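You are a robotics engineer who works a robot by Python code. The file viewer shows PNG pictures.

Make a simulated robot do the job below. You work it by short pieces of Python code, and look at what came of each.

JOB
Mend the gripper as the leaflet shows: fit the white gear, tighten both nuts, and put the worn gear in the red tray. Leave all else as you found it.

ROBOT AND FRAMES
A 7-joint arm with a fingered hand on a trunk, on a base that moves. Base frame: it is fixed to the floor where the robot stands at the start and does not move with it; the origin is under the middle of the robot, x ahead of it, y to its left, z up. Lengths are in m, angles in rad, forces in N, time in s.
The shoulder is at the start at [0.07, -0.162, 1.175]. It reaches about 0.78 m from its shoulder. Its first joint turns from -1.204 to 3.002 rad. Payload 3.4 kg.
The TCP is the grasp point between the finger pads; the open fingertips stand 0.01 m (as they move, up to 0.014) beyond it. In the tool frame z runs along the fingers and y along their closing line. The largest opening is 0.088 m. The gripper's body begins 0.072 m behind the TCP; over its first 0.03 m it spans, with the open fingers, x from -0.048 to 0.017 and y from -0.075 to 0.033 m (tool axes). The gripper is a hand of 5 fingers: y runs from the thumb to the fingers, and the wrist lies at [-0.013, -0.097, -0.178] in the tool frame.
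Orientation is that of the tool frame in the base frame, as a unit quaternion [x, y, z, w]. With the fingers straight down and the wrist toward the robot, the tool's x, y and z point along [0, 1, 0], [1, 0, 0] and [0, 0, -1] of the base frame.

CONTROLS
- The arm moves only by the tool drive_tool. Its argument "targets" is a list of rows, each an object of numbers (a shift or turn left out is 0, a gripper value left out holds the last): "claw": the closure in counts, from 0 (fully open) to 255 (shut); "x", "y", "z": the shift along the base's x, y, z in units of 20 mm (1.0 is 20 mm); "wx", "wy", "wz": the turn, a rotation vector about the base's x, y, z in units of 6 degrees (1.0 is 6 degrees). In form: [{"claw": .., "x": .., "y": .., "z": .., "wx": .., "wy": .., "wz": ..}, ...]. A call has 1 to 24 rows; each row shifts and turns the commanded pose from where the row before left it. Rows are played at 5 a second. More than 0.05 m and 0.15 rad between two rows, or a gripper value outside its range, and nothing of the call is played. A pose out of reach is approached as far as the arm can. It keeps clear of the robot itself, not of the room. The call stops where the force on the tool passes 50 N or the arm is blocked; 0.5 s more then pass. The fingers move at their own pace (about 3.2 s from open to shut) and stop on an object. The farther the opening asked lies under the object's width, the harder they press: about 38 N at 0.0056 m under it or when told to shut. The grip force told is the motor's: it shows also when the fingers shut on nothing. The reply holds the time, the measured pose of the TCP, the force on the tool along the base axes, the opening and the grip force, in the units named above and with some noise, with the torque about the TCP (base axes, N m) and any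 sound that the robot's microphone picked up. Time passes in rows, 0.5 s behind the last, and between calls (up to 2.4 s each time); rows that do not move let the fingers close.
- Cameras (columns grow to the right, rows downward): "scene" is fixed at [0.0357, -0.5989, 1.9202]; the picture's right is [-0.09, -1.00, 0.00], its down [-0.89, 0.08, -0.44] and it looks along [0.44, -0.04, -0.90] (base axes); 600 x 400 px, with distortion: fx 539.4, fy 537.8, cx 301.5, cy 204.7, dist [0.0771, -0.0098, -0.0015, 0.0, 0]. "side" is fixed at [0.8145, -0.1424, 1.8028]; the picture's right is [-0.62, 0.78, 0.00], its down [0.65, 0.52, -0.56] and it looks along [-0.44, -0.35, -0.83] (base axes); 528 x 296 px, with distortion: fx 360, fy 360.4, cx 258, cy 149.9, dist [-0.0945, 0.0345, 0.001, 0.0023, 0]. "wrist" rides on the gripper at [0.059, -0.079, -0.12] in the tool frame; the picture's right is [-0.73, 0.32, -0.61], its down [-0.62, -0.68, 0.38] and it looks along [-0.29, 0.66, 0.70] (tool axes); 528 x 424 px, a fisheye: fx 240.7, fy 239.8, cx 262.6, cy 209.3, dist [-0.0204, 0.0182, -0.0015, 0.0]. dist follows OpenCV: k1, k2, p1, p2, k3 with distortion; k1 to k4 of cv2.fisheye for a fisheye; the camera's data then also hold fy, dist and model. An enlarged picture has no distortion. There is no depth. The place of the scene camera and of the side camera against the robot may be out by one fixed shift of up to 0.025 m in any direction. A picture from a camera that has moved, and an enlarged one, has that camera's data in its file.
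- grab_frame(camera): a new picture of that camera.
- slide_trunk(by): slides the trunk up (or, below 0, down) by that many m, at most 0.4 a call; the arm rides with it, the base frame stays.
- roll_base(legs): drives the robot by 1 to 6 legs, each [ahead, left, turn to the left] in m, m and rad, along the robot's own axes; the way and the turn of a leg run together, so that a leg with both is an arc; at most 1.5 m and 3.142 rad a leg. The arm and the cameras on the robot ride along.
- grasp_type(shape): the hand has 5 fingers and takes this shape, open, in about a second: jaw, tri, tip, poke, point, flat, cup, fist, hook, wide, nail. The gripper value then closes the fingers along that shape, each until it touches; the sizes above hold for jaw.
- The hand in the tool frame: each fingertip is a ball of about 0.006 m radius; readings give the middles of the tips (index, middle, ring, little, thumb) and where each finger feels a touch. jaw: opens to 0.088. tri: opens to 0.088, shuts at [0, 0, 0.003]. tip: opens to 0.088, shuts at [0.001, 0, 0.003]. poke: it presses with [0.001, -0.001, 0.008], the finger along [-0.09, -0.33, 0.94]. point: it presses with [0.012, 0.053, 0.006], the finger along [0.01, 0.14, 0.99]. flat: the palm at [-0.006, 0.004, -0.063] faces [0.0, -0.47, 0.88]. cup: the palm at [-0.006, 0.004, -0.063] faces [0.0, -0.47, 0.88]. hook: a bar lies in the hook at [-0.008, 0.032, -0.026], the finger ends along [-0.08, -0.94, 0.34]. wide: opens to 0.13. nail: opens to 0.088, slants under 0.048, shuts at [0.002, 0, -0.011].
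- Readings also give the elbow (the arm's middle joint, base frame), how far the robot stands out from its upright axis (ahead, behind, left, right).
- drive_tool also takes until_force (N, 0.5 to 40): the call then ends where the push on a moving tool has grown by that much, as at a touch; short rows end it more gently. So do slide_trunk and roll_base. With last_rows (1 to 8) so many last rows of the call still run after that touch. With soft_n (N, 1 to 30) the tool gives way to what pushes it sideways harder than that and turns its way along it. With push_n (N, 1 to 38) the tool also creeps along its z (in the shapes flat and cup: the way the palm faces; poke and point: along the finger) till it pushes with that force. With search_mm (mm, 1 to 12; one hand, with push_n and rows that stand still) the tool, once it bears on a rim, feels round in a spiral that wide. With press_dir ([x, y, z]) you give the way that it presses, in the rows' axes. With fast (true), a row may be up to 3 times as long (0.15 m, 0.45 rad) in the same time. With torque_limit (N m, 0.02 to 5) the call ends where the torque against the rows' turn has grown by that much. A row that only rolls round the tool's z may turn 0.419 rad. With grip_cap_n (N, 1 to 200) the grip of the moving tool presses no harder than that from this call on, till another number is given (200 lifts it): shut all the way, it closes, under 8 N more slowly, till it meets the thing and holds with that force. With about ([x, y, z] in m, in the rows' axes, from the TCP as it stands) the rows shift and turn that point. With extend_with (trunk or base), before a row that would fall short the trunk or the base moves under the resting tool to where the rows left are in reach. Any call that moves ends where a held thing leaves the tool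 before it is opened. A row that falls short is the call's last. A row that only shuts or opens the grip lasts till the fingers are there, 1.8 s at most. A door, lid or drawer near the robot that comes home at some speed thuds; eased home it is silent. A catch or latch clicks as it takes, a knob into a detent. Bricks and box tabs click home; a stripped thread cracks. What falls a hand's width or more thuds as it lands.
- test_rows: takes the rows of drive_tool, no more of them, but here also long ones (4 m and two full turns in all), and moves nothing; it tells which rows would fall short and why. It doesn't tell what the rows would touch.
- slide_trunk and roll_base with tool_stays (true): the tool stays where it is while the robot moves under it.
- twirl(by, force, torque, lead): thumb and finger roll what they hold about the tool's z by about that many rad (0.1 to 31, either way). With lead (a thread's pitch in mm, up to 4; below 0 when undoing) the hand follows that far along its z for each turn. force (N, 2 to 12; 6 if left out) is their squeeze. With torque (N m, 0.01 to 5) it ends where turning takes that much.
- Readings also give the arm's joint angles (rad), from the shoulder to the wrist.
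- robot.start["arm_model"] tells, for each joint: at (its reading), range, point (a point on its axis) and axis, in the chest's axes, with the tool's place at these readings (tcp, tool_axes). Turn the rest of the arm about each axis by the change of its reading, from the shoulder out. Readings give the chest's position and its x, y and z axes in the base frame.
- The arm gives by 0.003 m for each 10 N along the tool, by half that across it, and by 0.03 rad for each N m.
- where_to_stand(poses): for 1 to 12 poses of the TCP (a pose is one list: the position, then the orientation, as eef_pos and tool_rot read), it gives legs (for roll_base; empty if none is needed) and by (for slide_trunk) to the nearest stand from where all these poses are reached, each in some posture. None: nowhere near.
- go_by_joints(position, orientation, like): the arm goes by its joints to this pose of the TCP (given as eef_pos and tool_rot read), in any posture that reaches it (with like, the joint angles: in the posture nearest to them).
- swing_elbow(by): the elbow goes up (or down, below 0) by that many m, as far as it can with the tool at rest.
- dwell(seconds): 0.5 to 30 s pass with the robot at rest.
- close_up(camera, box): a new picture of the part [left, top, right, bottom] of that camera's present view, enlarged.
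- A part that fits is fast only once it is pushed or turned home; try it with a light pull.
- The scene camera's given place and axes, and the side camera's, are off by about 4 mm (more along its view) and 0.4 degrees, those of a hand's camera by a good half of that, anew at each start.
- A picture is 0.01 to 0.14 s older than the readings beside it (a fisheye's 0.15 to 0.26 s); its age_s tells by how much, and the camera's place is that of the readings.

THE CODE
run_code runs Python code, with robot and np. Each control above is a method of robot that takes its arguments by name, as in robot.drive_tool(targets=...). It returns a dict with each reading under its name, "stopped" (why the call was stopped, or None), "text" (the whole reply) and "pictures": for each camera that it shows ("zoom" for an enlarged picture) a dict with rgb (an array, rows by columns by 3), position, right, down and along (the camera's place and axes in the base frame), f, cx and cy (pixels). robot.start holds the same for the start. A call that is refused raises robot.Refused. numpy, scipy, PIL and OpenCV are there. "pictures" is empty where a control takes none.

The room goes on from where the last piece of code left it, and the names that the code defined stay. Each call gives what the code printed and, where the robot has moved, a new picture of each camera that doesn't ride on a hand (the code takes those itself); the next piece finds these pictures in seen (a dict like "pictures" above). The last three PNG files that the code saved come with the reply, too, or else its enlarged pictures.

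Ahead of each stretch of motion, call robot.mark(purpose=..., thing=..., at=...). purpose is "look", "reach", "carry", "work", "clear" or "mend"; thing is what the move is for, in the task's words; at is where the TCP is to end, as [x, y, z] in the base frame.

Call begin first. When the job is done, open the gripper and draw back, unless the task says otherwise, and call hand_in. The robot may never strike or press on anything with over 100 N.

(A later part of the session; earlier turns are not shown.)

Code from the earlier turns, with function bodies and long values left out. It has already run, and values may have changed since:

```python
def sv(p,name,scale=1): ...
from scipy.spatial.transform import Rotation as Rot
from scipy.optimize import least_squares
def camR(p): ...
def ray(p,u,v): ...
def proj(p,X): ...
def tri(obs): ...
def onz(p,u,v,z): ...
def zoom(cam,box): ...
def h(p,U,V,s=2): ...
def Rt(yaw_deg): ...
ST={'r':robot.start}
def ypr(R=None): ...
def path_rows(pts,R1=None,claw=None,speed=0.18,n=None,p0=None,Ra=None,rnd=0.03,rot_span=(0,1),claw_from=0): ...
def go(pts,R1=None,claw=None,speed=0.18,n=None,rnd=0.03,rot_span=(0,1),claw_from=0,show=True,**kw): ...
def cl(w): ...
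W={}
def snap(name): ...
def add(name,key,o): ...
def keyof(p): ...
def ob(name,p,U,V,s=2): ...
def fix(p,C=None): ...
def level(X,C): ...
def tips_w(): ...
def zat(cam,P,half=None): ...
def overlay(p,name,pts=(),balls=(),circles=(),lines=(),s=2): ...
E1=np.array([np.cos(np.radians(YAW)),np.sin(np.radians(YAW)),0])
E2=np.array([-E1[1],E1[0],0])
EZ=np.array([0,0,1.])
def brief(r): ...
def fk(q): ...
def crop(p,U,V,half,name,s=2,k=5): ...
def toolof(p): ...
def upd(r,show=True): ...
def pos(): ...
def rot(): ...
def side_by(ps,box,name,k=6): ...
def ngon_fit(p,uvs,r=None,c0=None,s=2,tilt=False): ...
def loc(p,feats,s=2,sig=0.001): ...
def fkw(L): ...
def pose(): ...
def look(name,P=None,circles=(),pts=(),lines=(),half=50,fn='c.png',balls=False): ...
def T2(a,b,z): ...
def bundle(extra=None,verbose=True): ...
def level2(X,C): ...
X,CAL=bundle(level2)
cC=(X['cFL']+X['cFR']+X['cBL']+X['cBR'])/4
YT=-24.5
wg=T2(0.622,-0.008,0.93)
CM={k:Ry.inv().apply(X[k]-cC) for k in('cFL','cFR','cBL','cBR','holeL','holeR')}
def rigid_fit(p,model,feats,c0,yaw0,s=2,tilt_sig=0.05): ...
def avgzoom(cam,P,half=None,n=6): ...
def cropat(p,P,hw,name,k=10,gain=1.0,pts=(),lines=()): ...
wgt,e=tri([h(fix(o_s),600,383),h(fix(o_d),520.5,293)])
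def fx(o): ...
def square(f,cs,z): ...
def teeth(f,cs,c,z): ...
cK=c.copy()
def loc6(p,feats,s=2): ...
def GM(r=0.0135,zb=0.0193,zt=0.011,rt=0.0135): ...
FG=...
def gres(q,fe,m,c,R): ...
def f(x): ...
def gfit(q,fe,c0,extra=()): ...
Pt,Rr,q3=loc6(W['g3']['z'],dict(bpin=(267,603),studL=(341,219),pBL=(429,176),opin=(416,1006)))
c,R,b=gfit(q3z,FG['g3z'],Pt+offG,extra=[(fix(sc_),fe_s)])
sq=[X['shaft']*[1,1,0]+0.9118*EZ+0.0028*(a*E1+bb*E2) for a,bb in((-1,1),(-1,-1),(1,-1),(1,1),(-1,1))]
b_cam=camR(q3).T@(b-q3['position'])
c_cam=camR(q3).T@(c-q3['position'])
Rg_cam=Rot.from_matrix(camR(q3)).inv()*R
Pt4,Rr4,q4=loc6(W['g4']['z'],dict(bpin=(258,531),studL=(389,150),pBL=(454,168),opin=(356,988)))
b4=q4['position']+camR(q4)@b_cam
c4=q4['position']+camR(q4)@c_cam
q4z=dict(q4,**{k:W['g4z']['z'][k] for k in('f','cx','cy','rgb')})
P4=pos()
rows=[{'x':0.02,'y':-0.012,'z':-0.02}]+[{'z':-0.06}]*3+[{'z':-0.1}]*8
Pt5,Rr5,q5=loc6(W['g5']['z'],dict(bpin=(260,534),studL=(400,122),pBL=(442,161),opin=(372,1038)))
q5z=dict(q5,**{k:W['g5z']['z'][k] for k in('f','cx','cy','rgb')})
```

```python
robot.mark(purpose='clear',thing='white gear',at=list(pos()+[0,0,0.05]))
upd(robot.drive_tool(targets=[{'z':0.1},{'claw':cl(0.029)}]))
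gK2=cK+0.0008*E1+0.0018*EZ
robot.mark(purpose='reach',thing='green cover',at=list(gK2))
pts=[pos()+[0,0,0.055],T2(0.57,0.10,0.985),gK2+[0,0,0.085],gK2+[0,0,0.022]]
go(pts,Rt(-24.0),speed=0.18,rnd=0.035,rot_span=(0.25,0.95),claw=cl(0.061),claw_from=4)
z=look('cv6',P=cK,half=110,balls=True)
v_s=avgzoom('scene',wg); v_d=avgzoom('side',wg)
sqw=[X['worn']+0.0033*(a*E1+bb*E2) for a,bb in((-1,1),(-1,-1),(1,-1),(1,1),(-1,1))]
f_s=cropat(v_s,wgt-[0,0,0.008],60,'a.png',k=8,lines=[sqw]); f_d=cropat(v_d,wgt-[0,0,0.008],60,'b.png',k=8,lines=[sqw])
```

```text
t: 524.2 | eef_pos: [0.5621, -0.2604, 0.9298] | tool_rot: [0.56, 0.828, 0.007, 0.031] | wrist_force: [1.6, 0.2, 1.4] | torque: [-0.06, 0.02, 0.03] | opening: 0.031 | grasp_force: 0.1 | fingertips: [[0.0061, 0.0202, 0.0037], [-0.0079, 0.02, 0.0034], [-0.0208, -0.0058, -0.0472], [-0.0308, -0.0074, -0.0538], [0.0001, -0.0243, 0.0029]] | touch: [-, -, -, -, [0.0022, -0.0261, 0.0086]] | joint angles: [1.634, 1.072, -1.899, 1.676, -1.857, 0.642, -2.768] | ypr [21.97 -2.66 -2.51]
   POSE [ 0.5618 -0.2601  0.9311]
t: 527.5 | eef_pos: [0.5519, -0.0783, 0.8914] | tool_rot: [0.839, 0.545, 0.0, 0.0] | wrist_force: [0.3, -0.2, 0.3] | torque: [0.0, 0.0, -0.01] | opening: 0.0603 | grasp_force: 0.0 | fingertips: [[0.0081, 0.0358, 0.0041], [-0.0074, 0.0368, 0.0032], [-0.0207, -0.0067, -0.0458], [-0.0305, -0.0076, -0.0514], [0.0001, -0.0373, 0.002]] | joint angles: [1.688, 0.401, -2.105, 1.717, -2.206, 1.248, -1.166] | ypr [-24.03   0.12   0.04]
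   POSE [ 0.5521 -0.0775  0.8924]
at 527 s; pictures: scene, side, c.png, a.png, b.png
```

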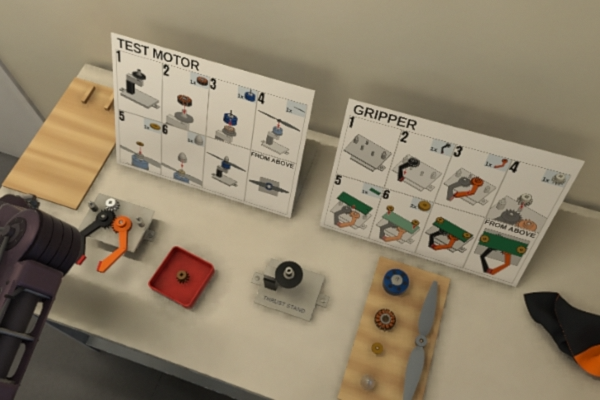

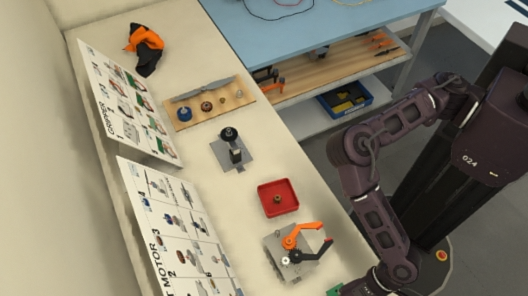

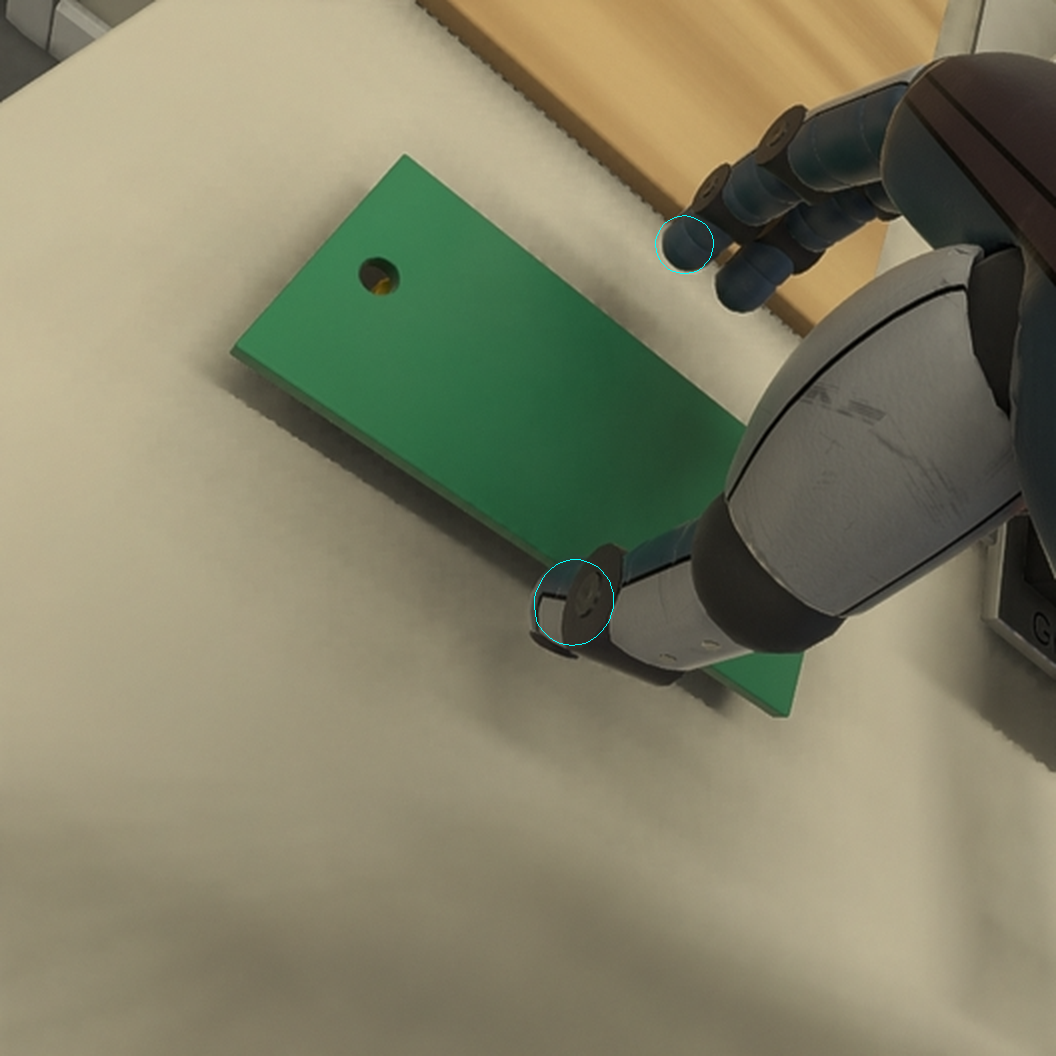

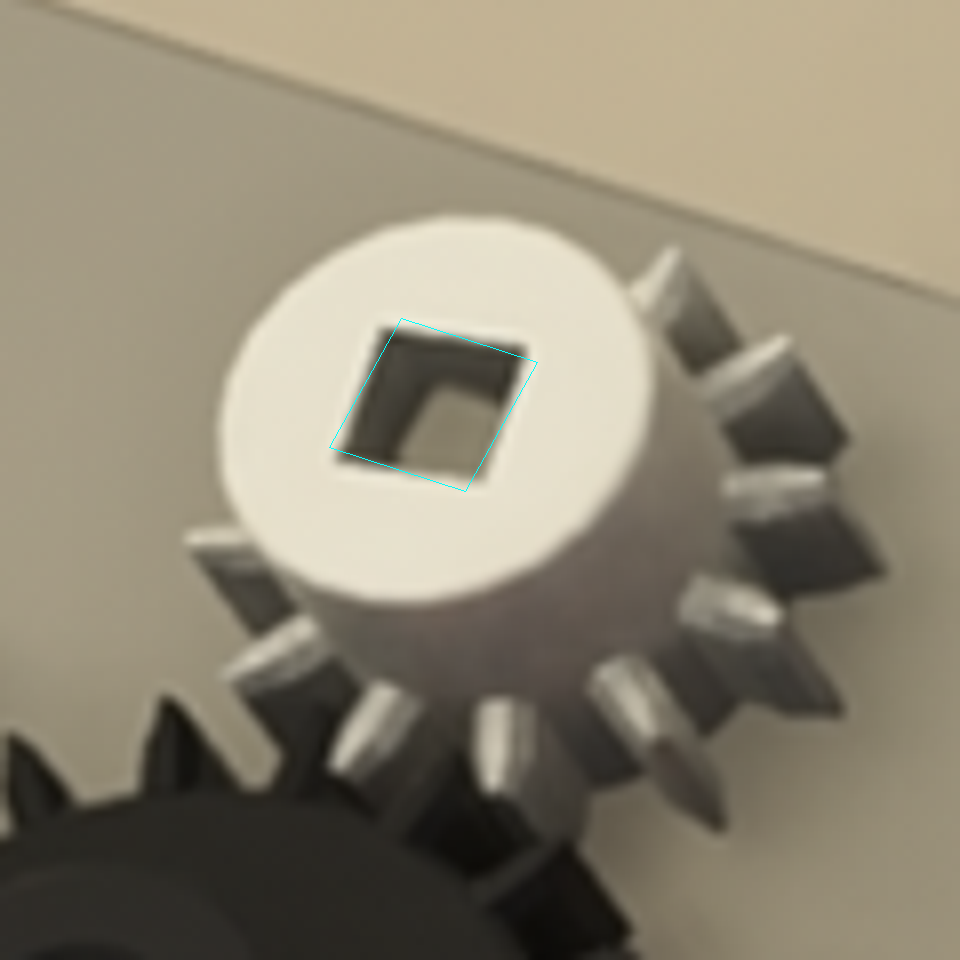

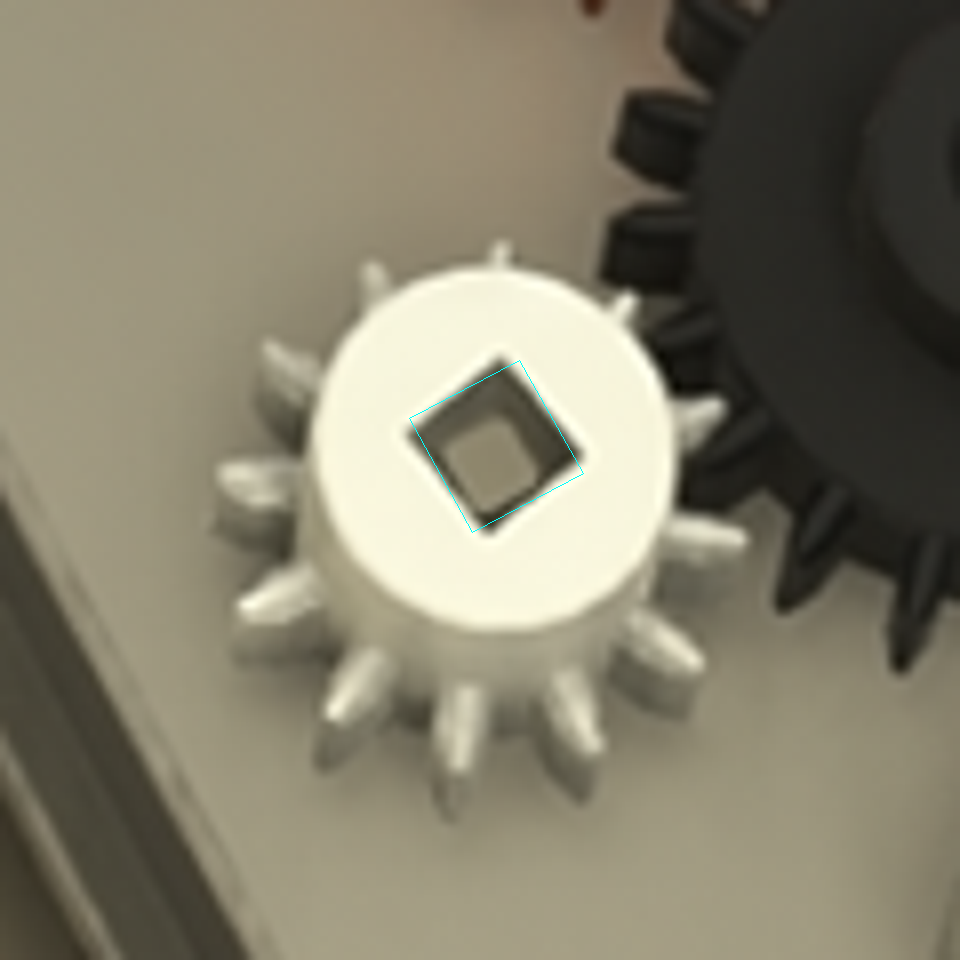

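```python
mid=T2(0.565,-0.028,0.92)
j_s=avgzoom('scene',mid,62); j_d=avgzoom('side',mid,62); sv(j_s,'a.png',2); sv(j_d,'b.png',2)
```

```text
at 527 s; pictures: a.png, b.png
```

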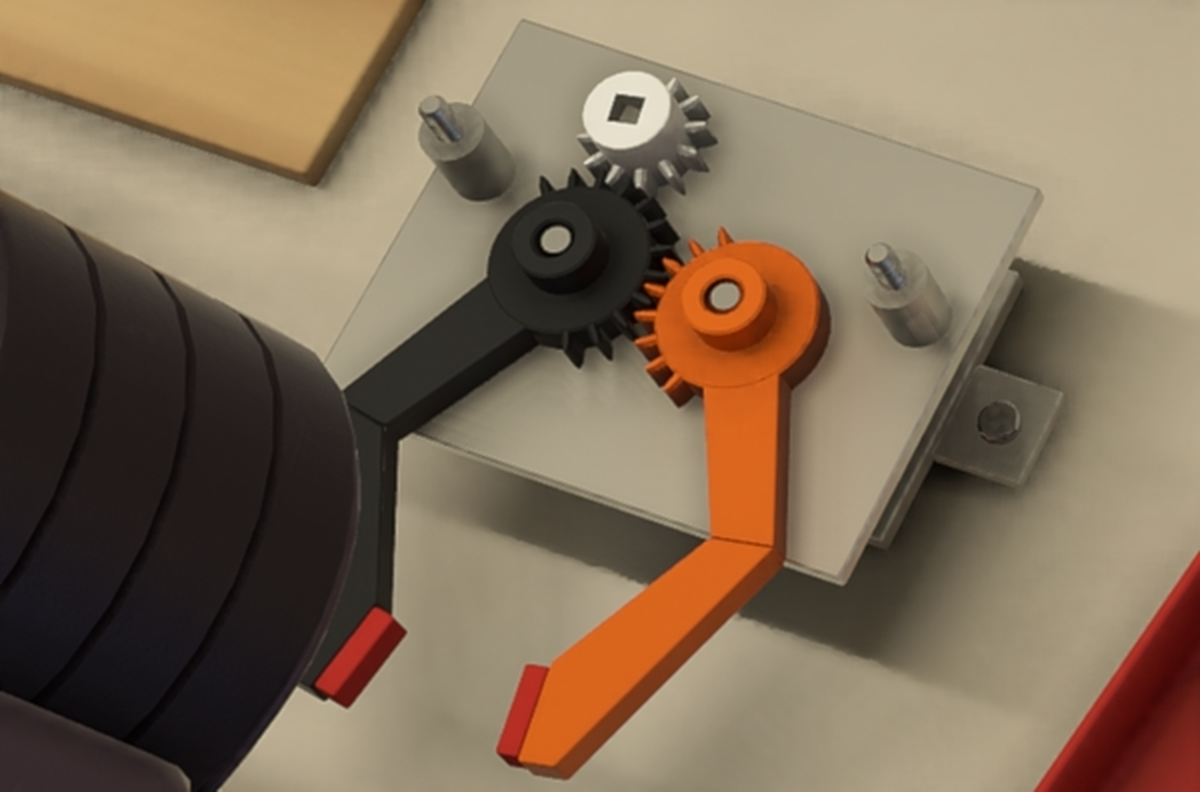

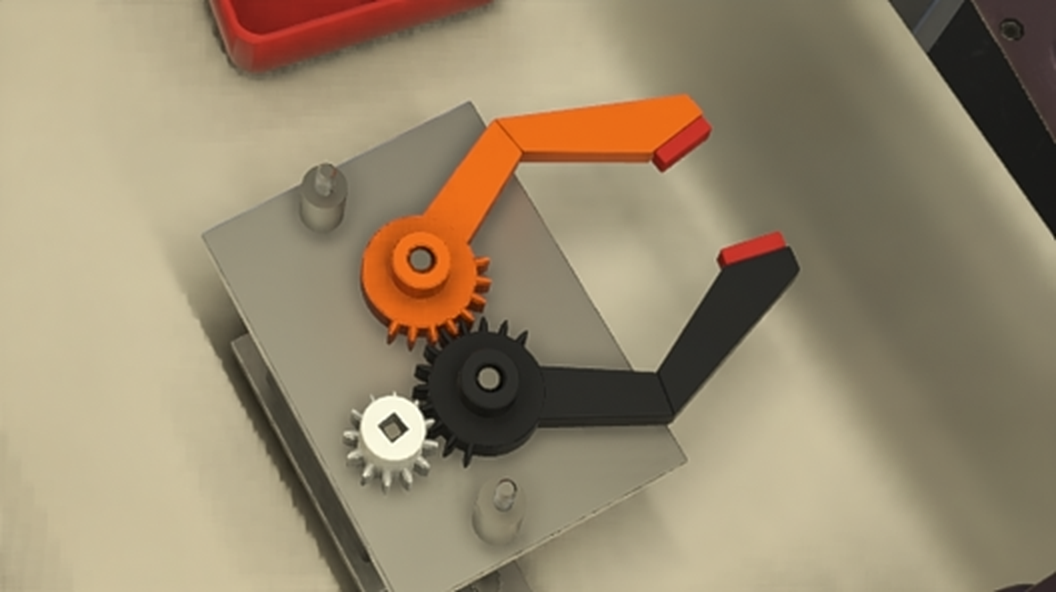

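```python
c,R,e=rigid_fit(W['cv6']['z'],CM,dict(cBL=(405,154),cFL=(235,347),cFR=(788,716),holeL=(379,276)),cK,-24,tilt_sig=0.003)
print(c,R.as_euler('ZYX',degrees=True),e,c-ST['Pc'])
d=(c+0.0008*E1+0.0014*EZ)-ST['Pc']; print(d)
go([pos()+d+[0,0,0.01],pos()+d],Rt(R.as_euler('ZYX',degrees=True)[0]),n=5,rnd=0.005)
z=look('cv7',half=110,balls=True)
```

```text
[ 0.551  -0.0792  0.8673] [-24.4421  -0.0123   0.0149] 0.26712769242266177 [-0.0012 -0.0011 -0.0245]
[-0.0005 -0.0015 -0.0231]
t: 528.8 | eef_pos: [0.5497, -0.0785, 0.87] | tool_rot: [0.841, 0.541, -0.002, -0.001] | wrist_force: [-0.4, 0.3, -0.2] | torque: [0.01, 0.03, 0.02] | opening: 0.0603 | grasp_force: 0.0 | fingertips: [[0.0071, 0.0356, 0.004], [-0.0074, 0.0368, 0.0032], [-0.0207, -0.0067, -0.0458], [-0.0305, -0.0076, -0.0514], [0.0001, -0.0373, 0.002]] | joint angles: [1.642, 0.391, -2.121, 1.695, -2.246, 1.236, -1.136] | ypr [-24.47   0.16  -0.07]
   POSE [ 0.55   -0.0782  0.8708]
at 529 s; pictures: scene, side, c.png
```

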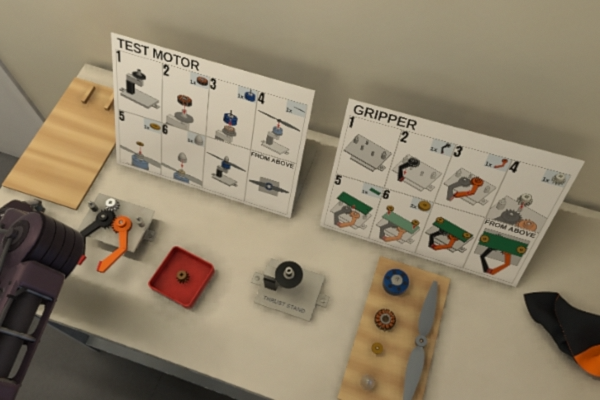

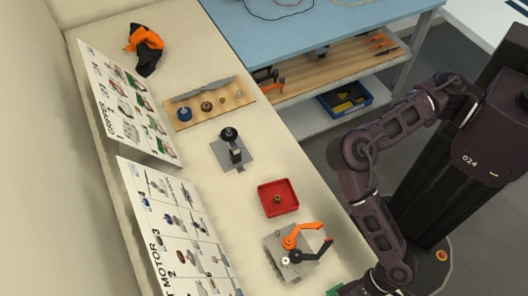

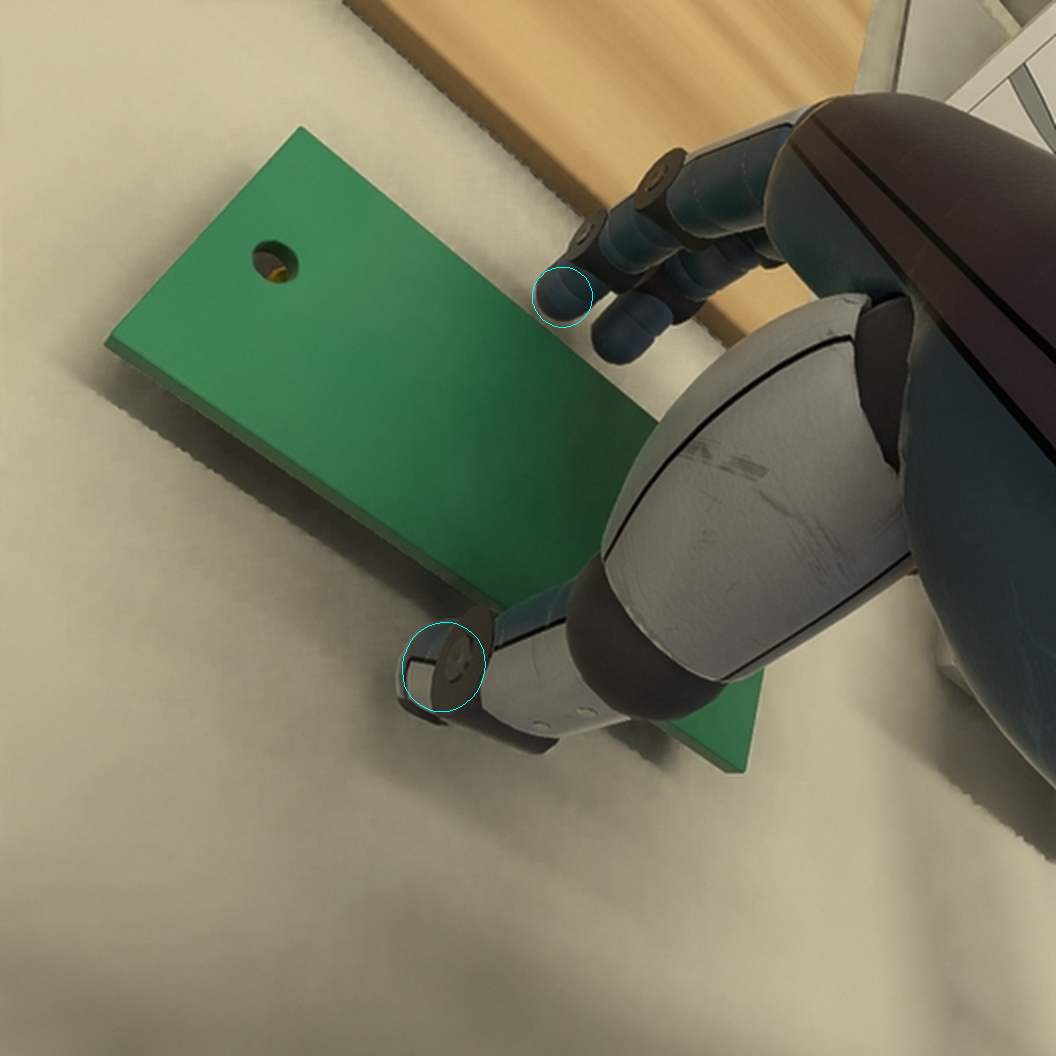

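```python
c,R,e=rigid_fit(W['cv7']['z'],CM,dict(cBL=(301,126),cFL=(112,335),cFR=(746,771),holeL=(275,262)),cK,-24,tilt_sig=0.003)
print(c,R.as_euler('ZYX',degrees=True),e,ST['Rc'].inv().apply(c-ST['Pc']))
c1_,R1_,e=rigid_fit(W['cv1']['z'],CM,dict(cBL=(280,84),cFL=(66,325),cFR=(788,824)),cC,-24,tilt_sig=0.003); P_,R_=toolof(W['cv1']['z']); print('first grasp',R_.inv().apply(c1_-P_),c1_)
d=(c-ST['Pc'])-(c1_-P_); d=np.clip(d,-0.002,0.002); d-=(d@E2)*E2; print(d)
upd(robot.drive_tool(targets=[{'x':d[0]/0.03,'y':d[1]/0.03,'z':d[2]/0.02},{'claw':255},{},{}],grip_cap_n=8))
z=look('cv8',half=110,balls=True)
```

```text
[ 0.5511 -0.0761  0.8684] [-24.407    0.0626  -0.0801] 0.5119314570528104 [0.0016 0.0002 0.0019]
first grasp [-0.0001 -0.0008  0.0014] [ 0.5407 -0.2746  0.937 ]
[ 0.0009 -0.0004 -0.0005]
t: 530.6 | eef_pos: [0.5501, -0.0785, 0.8681] | tool_rot: [0.841, 0.541, -0.002, -0.001] | wrist_force: [0.7, 0.3, 0.2] | mean force: [-0.2, 0.0, 0.38] | torque: [-0.02, 0.01, -0.03] | opening: 0.0451 | grasp_force: 8.1 | fingertips: [[0.0074, 0.0285, 0.0033], [-0.0067, 0.0285, 0.0028], [-0.0219, -0.0059, -0.0519], [-0.0316, -0.0055, -0.0569], [-0.0011, -0.0286, 0.0023]] | touch: [[0.0073, 0.0248, 0.0031], [-0.0065, 0.0256, 0.0028], -, -, [-0.0005, -0.0247, 0.0011]] | joint angles: [1.637, 0.389, -2.121, 1.688, -2.248, 1.234, -1.138] | ypr [-24.55   0.17  -0.12]
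   POSE [ 0.5509 -0.0784  0.8687]
at 531 s; pictures: scene, side, c.png
```

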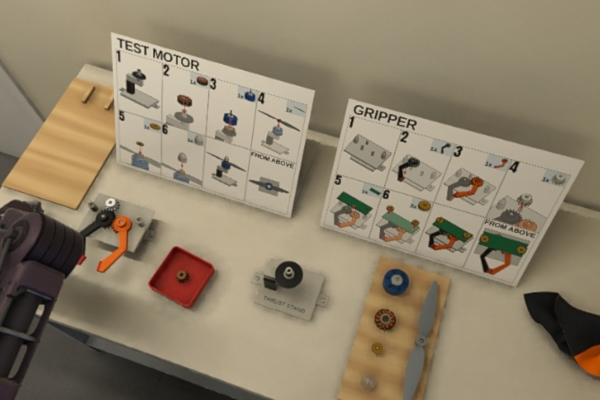

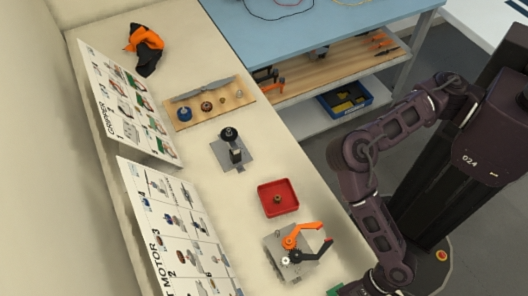

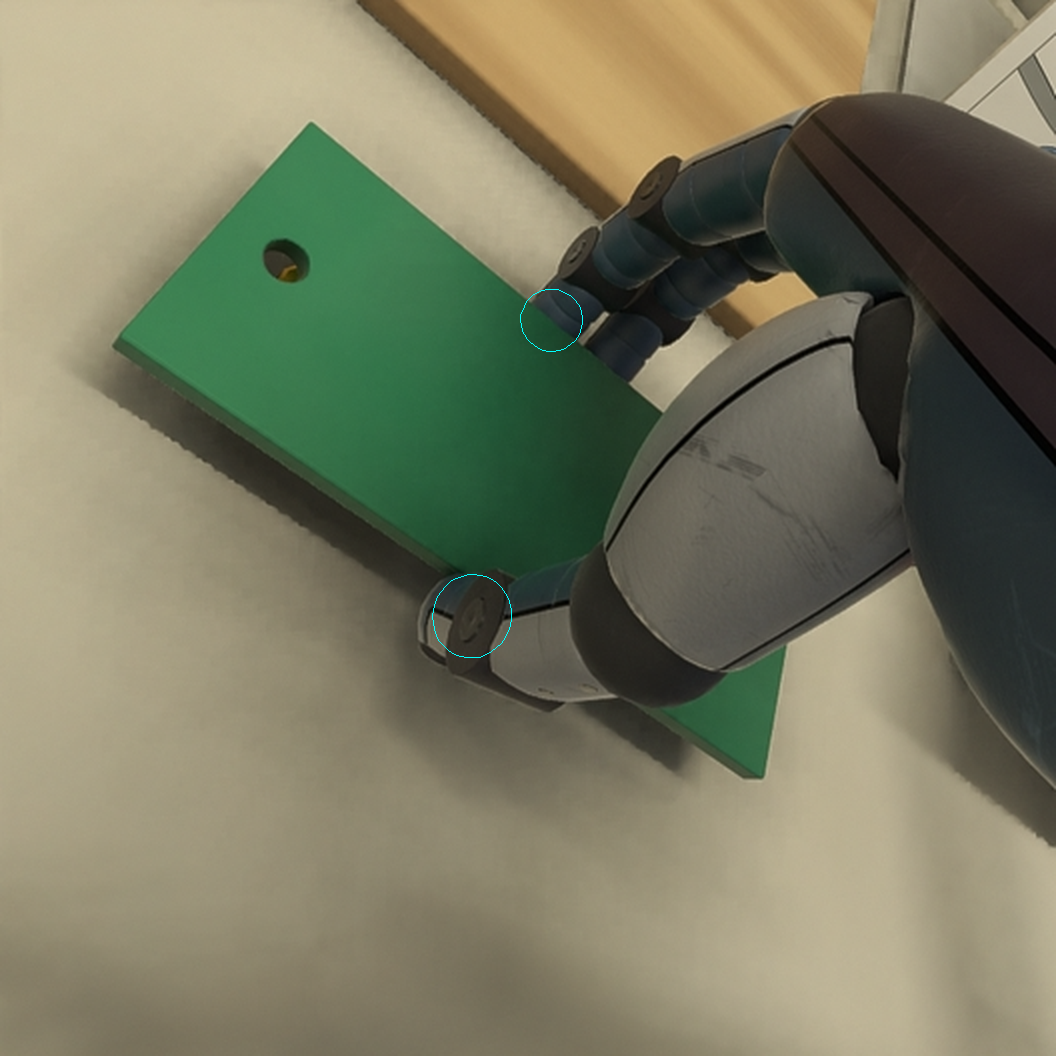

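```python
c,R,e=rigid_fit(W['cv8']['z'],CM,dict(cBL=(311,122),cFL=(122,338),cFR=(764,778),holeL=(287,260)),cK,-24)
off=c-ST['Pc']; print(c,R.as_euler('ZYX',degrees=True),e,off)
cT=(X['studL']+X['studR'])/2; cT[2]=0.9372
hv=cT+[0,0,0.021]-off
robot.mark(purpose='carry',thing='green cover',at=list(cT-off))
go([pos()+[0,0,0.10],T2(0.575,0.08,0.988),hv+[0,0,0.028],hv],Rt(YT),speed=0.14,rnd=0.035,grip_cap_n=8)
z=look('cv9',half=120,balls=True)
k_d=avgzoom('side',cT+[0,0,0.01],44,3); sv(k_d,'b.png',2); k_s=avgzoom('scene',cT+[0,0,0.01],50,3); sv(k_s,'a.png',2)
```

```text
[ 0.5514 -0.077   0.8694] [-24.1419   0.7075   0.4871] 0.28324473789820104 [-0.0006  0.0008  0.0018]
t: 534.4 | eef_pos: [0.5412, -0.276, 0.9568] | tool_rot: [0.841, 0.542, -0.001, 0.003] | wrist_force: [0.4, -0.3, -1.7] | torque: [0.0, -0.03, -0.01] | opening: 0.0451 | grasp_force: 7.8 | fingertips: [[0.0074, 0.0285, 0.0033], [-0.0067, 0.0285, 0.0028], [-0.0212, -0.0048, -0.0554], [-0.0308, -0.0051, -0.059], [-0.0011, -0.0286, 0.0023]] | touch: [[0.0064, 0.0246, 0.0043], [-0.0068, 0.0244, 0.0026], -, -, [-0.0003, -0.0253, 0.0017]] | joint angles: [1.92, 0.97, -2.187, 1.866, -2.176, 1.091, -1.602] | ypr [-24.37  -0.34  -0.31]
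   POSE [ 0.5416 -0.2757  0.9572]
at 534 s; pictures: scene, side, c.png, b.png, a.png
```

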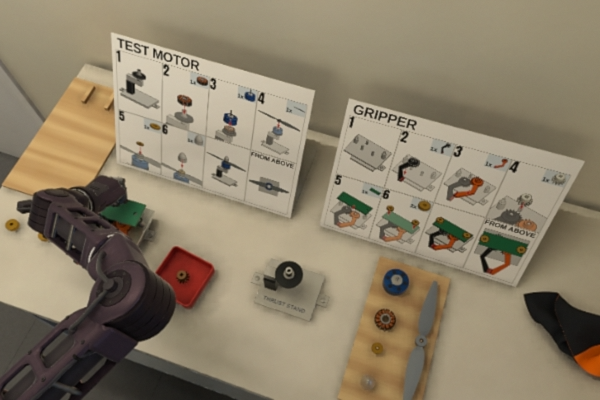

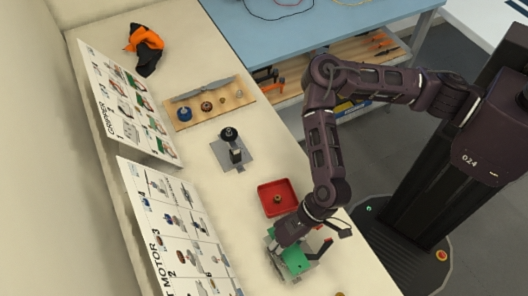

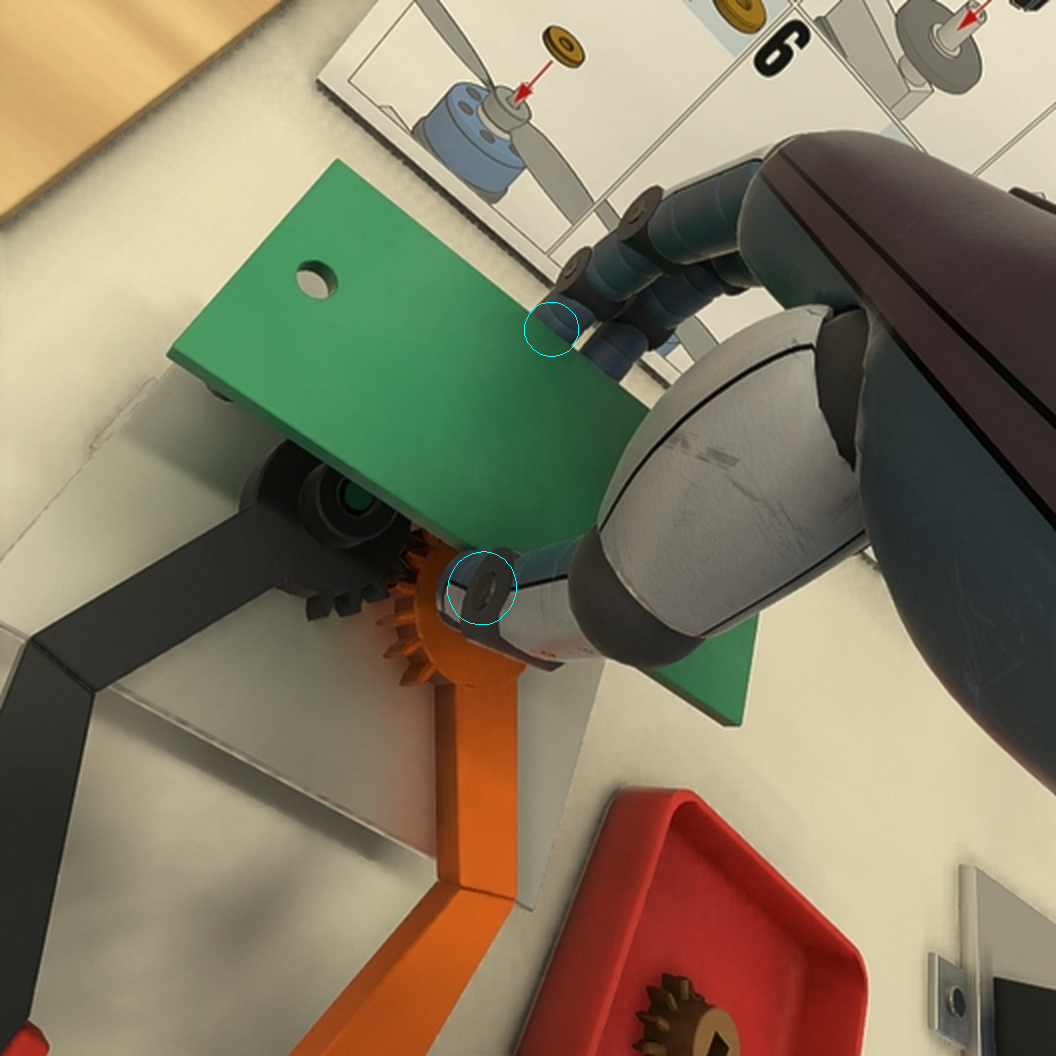

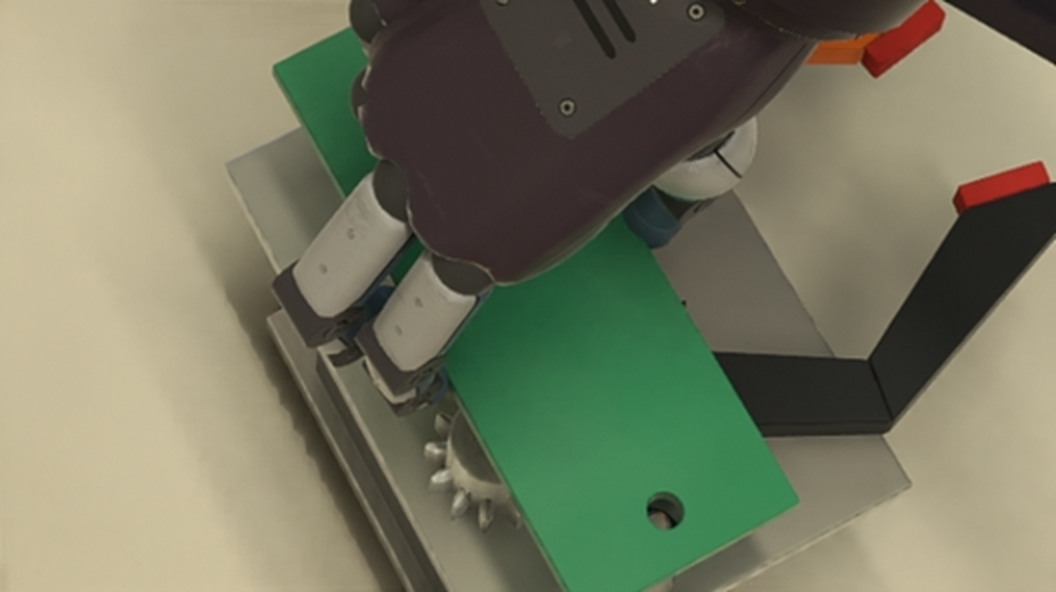

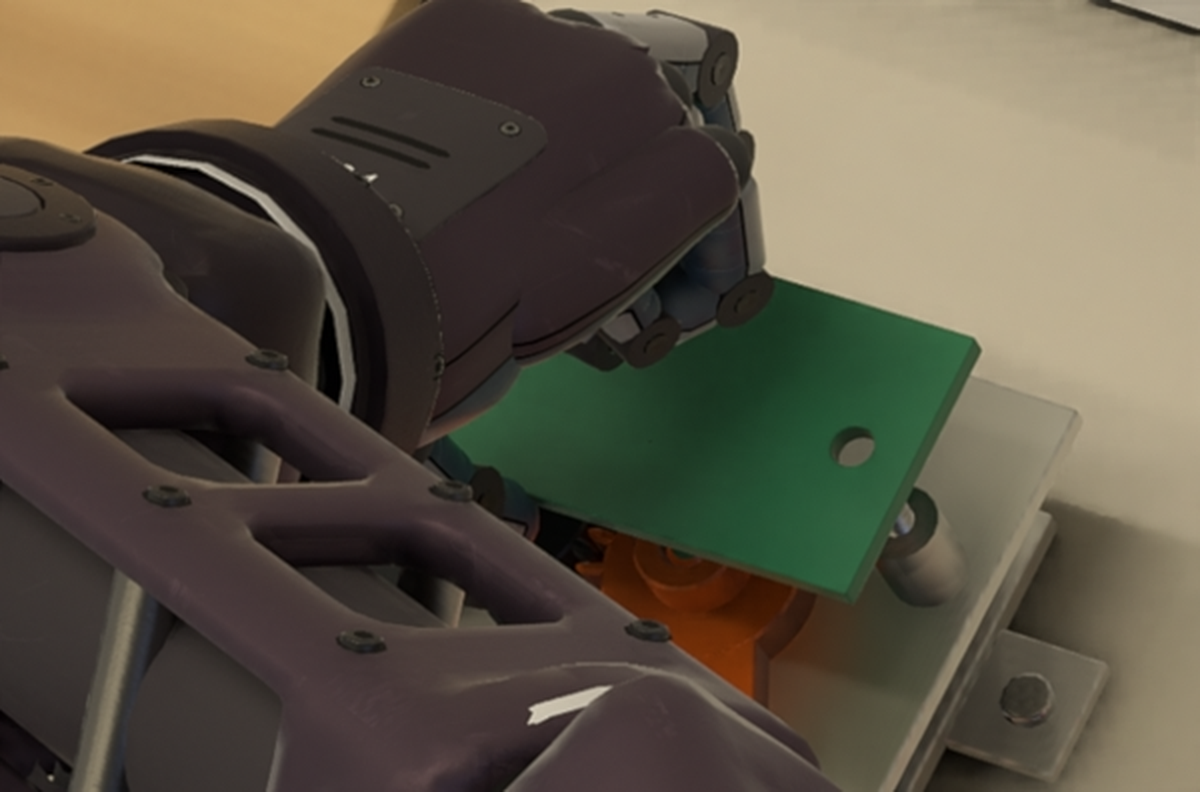

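```python
def multi_fit(views,model,c0,yaw0,wrist=None):
    RR=lambda x:Rot.from_euler('ZYX',[np.radians(yaw0)+x[3],x[4],x[5]])
    def rs(q,fe,x,sh=0):
        ks=list(fe); return ((proj(q,x[:3]+sh+RR(x).apply([model[k] for k in ks]))-((np.array([fe[k] for k in ks])+.5)/2-.5))/0.5).ravel()
    def f(x):
        r=[rs(fix(p),fe,x) for p,fe in views]
        if wrist: r.append(rs(fix(wrist[0]),wrist[1],x,x[6:9]))
        return np.concatenate(r+[x[6:9]/0.001])
    s=least_squares(f,np.r_[c0,np.zeros(6)],x_scale=[1e-3]*3+[.01]*3+[1e-3]*3); x=s.x
    print('centre',x[:3],'ypr',RR(x).as_euler('ZYX',degrees=True).round(2),'res',np.abs(s.fun).max().round(1),'wrist off',x[6:]); return x[:3],RR(x)
c,R=multi_fit([(k_d,dict(cBR=(273,67),cFL=(799,501),holeL=(665,510))),(k_s,dict(cBR=(975,338),cFR=(848,593),holeR=(853,446)))],CM,hv,YT,wrist=(W['cv9']['z'],dict(cBL=(338,158),cFL=(174,347),cFR=(742,725),holeL=(318,279))))
for k,s in(('holeL','studL'),('holeR','studR')): print(k,((c+R.apply(CM[k]))-X[s])*1000)
```

```text
centre [ 0.5414 -0.2743  0.958 ] ypr [-23.67  -0.56  -1.03] res 1.5 wrist off [ 0.0015 -0.0014 -0.0001]
holeL [ 0.2915  1.0319 11.4812]
holeR [ 1.7428  0.5345 13.3852]
at 534 s; pictures: none, as the robot has not moved
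```

```python
dR=Rot.from_euler('z',YT,degrees=True)*R.inv()
ct=np.array([cT[0],cT[1],0.9512])
go([ct+dR.apply(pos()-c)],dR*rot(),n=3)
k_d=avgzoom('side',cT+[0,0,0.01],44,3); sv(k_d,'b.png',2); k_s=avgzoom('scene',cT+[0,0,0.01],50,3); sv(k_s,'a.png',2)
```

```text
t: 535.4 | eef_pos: [0.5416, -0.2756, 0.9493] | tool_rot: [0.844, 0.536, 0.006, -0.006] | wrist_force: [-0.1, 0.0, -1.0] | torque: [-0.02, -0.02, 0.03] | opening: 0.0455 | grasp_force: 8.3 | fingertips: [[0.0065, 0.0284, 0.0041], [-0.0083, 0.0295, 0.0032], [-0.0211, -0.0042, -0.0559], [-0.0308, -0.0051, -0.059], [0.0011, -0.0291, 0.003]] | touch: [[0.0074, 0.0248, 0.0039], [-0.0077, 0.0255, 0.0023], -, -, [0.0011, -0.0246, 0.0024]] | joint angles: [1.901, 0.976, -2.182, 1.859, -2.18, 1.073, -1.581] | ypr [-25.21   0.18   1.02]
   POSE [ 0.5412 -0.2751  0.9506]
at 535 s; pictures: scene, side, b.png, a.png
```

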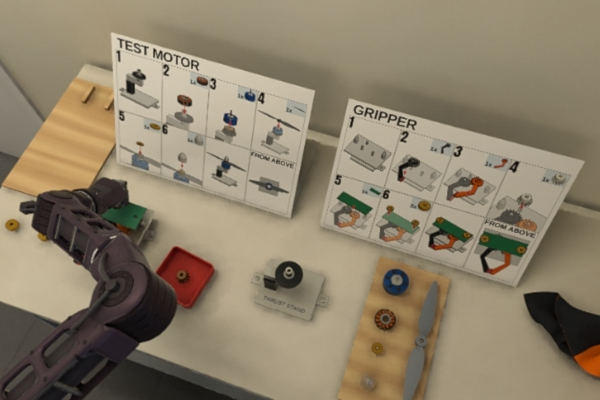

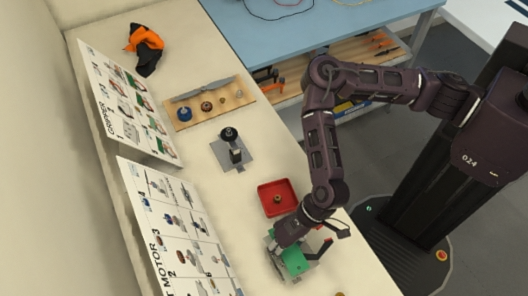

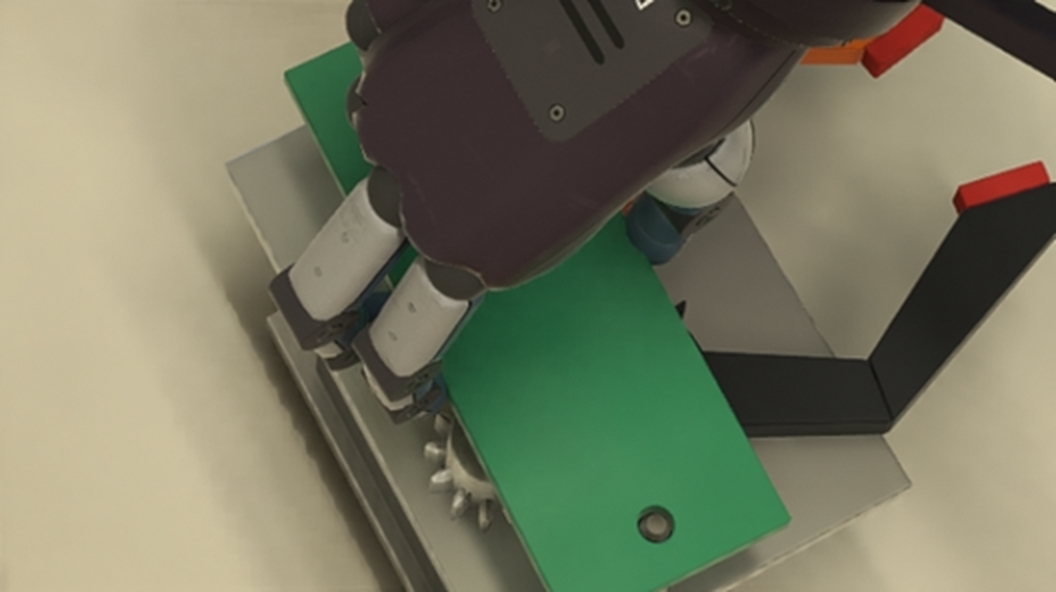

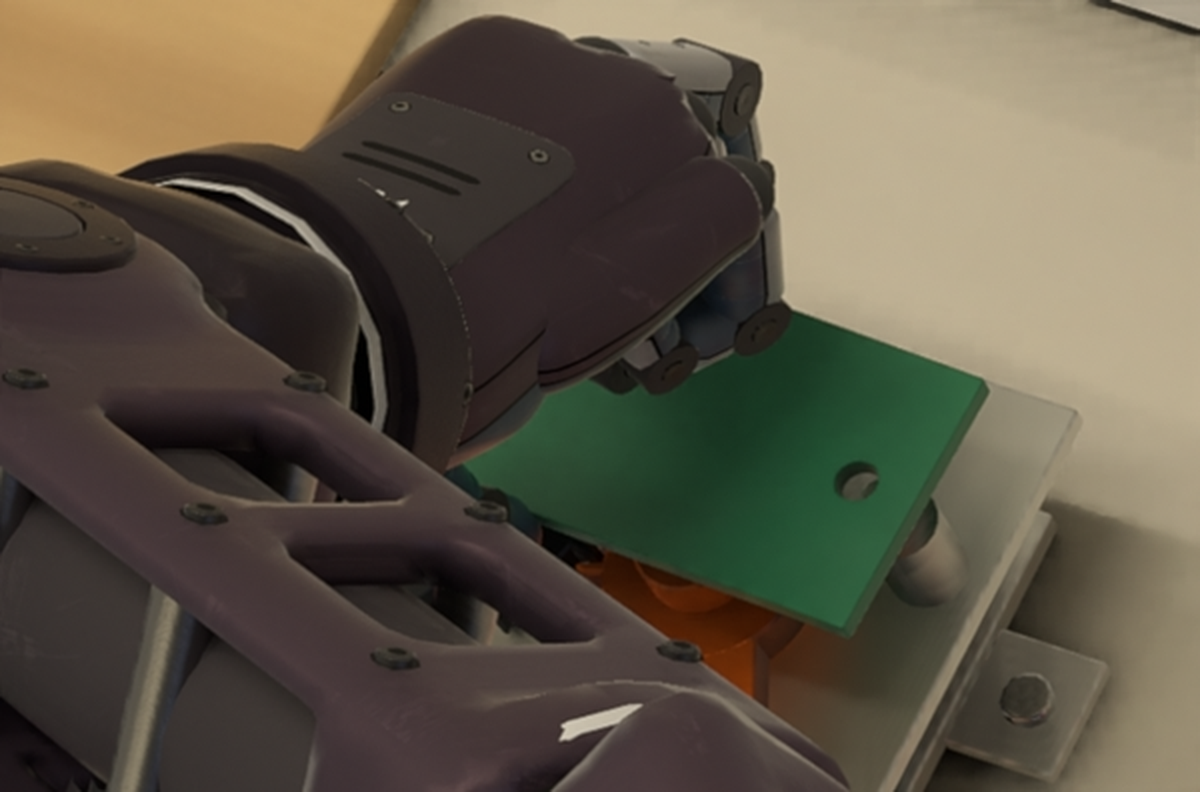

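```python
c,R=multi_fit([(k_d,dict(cBR=(284,74),cFL=(791,518),holeL=(656,524))),(k_s,dict(cBR=(983,379),cFR=(847,630),holeR=(857,481)))],CM,hv,YT)
for k,s in(('holeL','studL'),('holeR','studR')): print(k,((c+R.apply(CM[k]))-X[s])*1000)
z=look('cv10',half=120,balls=True,pts=[c+R.apply(CM[k]) for k in CM])
```

```text
centre [ 0.5412 -0.2736  0.9515] ypr [-26.16  -1.6    1.61] res 1.0 wrist off [0. 0. 0.]
holeL [2.1452 0.7405 7.3704]
holeR [-0.4803  2.1591  4.4125]
at 535 s; pictures: c.png
```

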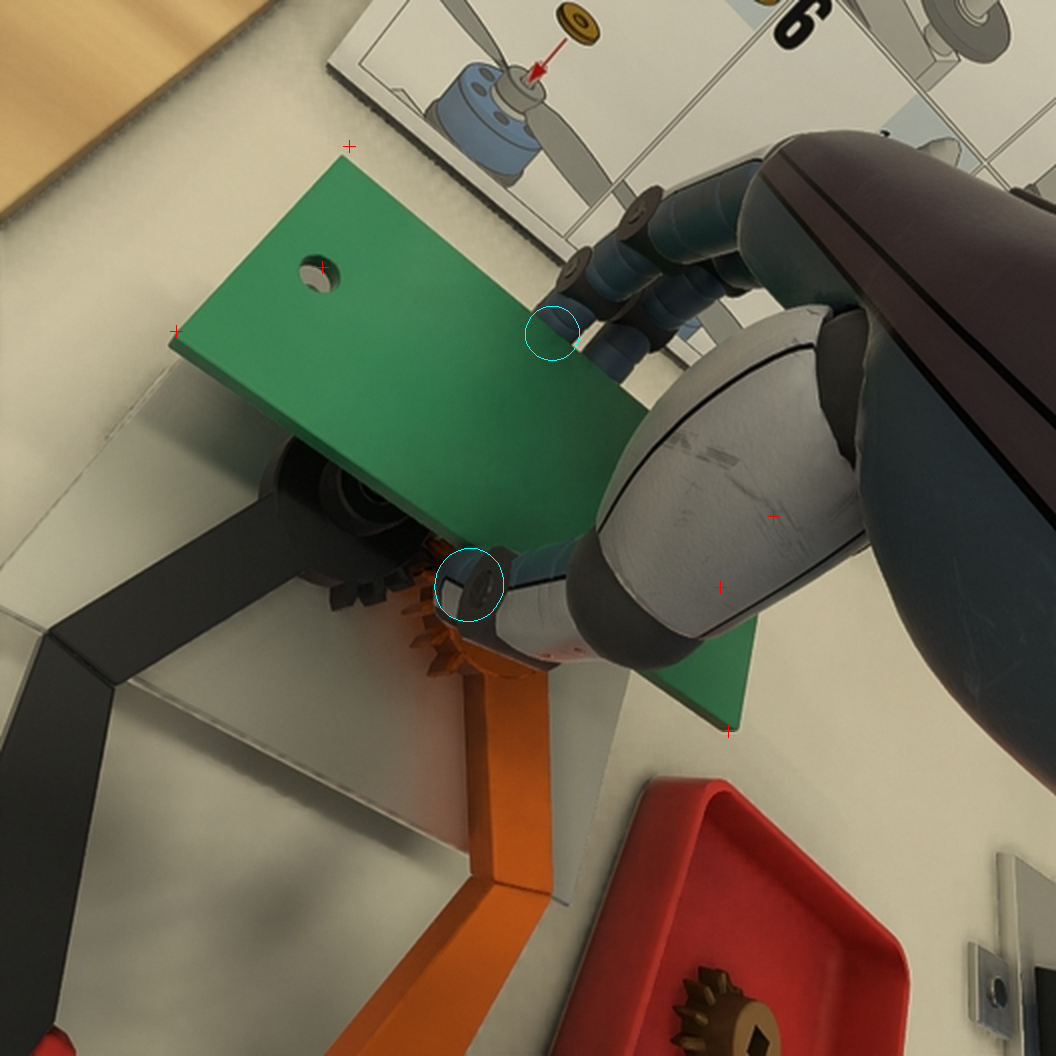

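```python
c,R=multi_fit([(k_d,dict(cBR=(284,74),cFL=(791,518),holeL=(656,524))),(k_s,dict(cBR=(983,379),cFR=(847,630),holeR=(857,481)))],CM,hv,YT,wrist=(W['cv10']['z'],dict(cBL=(343,155),cFL=(175,338),cFR=(737,729),holeL=(320,274))))
for k,s in(('holeL','studL'),('holeR','studR')): print(k,((c+R.apply(CM[k]))-X[s])*1000)
dR=Rot.from_rotvec((Rot.from_euler('z',YT,degrees=True)*R.inv()).as_rotvec()*0.8)
ct=np.array([cT[0],cT[1],0.9508])
go([ct+dR.apply(pos()-c)],dR*rot(),n=3)
k_d=avgzoom('side',cT+[0,0,0.01],44,3); sv(k_d,'b.png',2); k_s=avgzoom('scene',cT+[0,0,0.01],50,3); sv(k_s,'a.png',2); z=look('cv11',half=120)
```

```text
centre [ 0.5408 -0.2737  0.9503] ypr [-25.83  -0.5   -0.04] res 1.3 wrist off [ 0.0006 -0.0003  0.0005]
holeL [1.4295 0.7991 4.6755]
holeR [-0.7365  1.9487  4.7535]
t: 536.4 | eef_pos: [0.5399, -0.2781, 0.9504] | tool_rot: [0.839, 0.544, 0.002, -0.011] | wrist_force: [0.0, 0.3, 0.6] | torque: [0.02, -0.02, -0.01] | opening: 0.0454 | grasp_force: 8.1 | fingertips: [[0.0065, 0.0284, 0.0041], [-0.0083, 0.0295, 0.0032], [-0.0211, -0.0042, -0.0559], [-0.0308, -0.0051, -0.059], [-0.0007, -0.029, 0.0026]] | touch: [[0.0073, 0.0258, 0.0047], [-0.0078, 0.0249, 0.003], -, -, [0.0002, -0.0252, 0.002]] | joint angles: [1.866, 0.998, -2.124, 1.852, -2.168, 1.087, -1.642] | ypr [-24.13   0.91   0.81]
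   POSE [ 0.5404 -0.2773  0.9513]
at 536 s; pictures: scene, side, b.png, a.png, c.png
```

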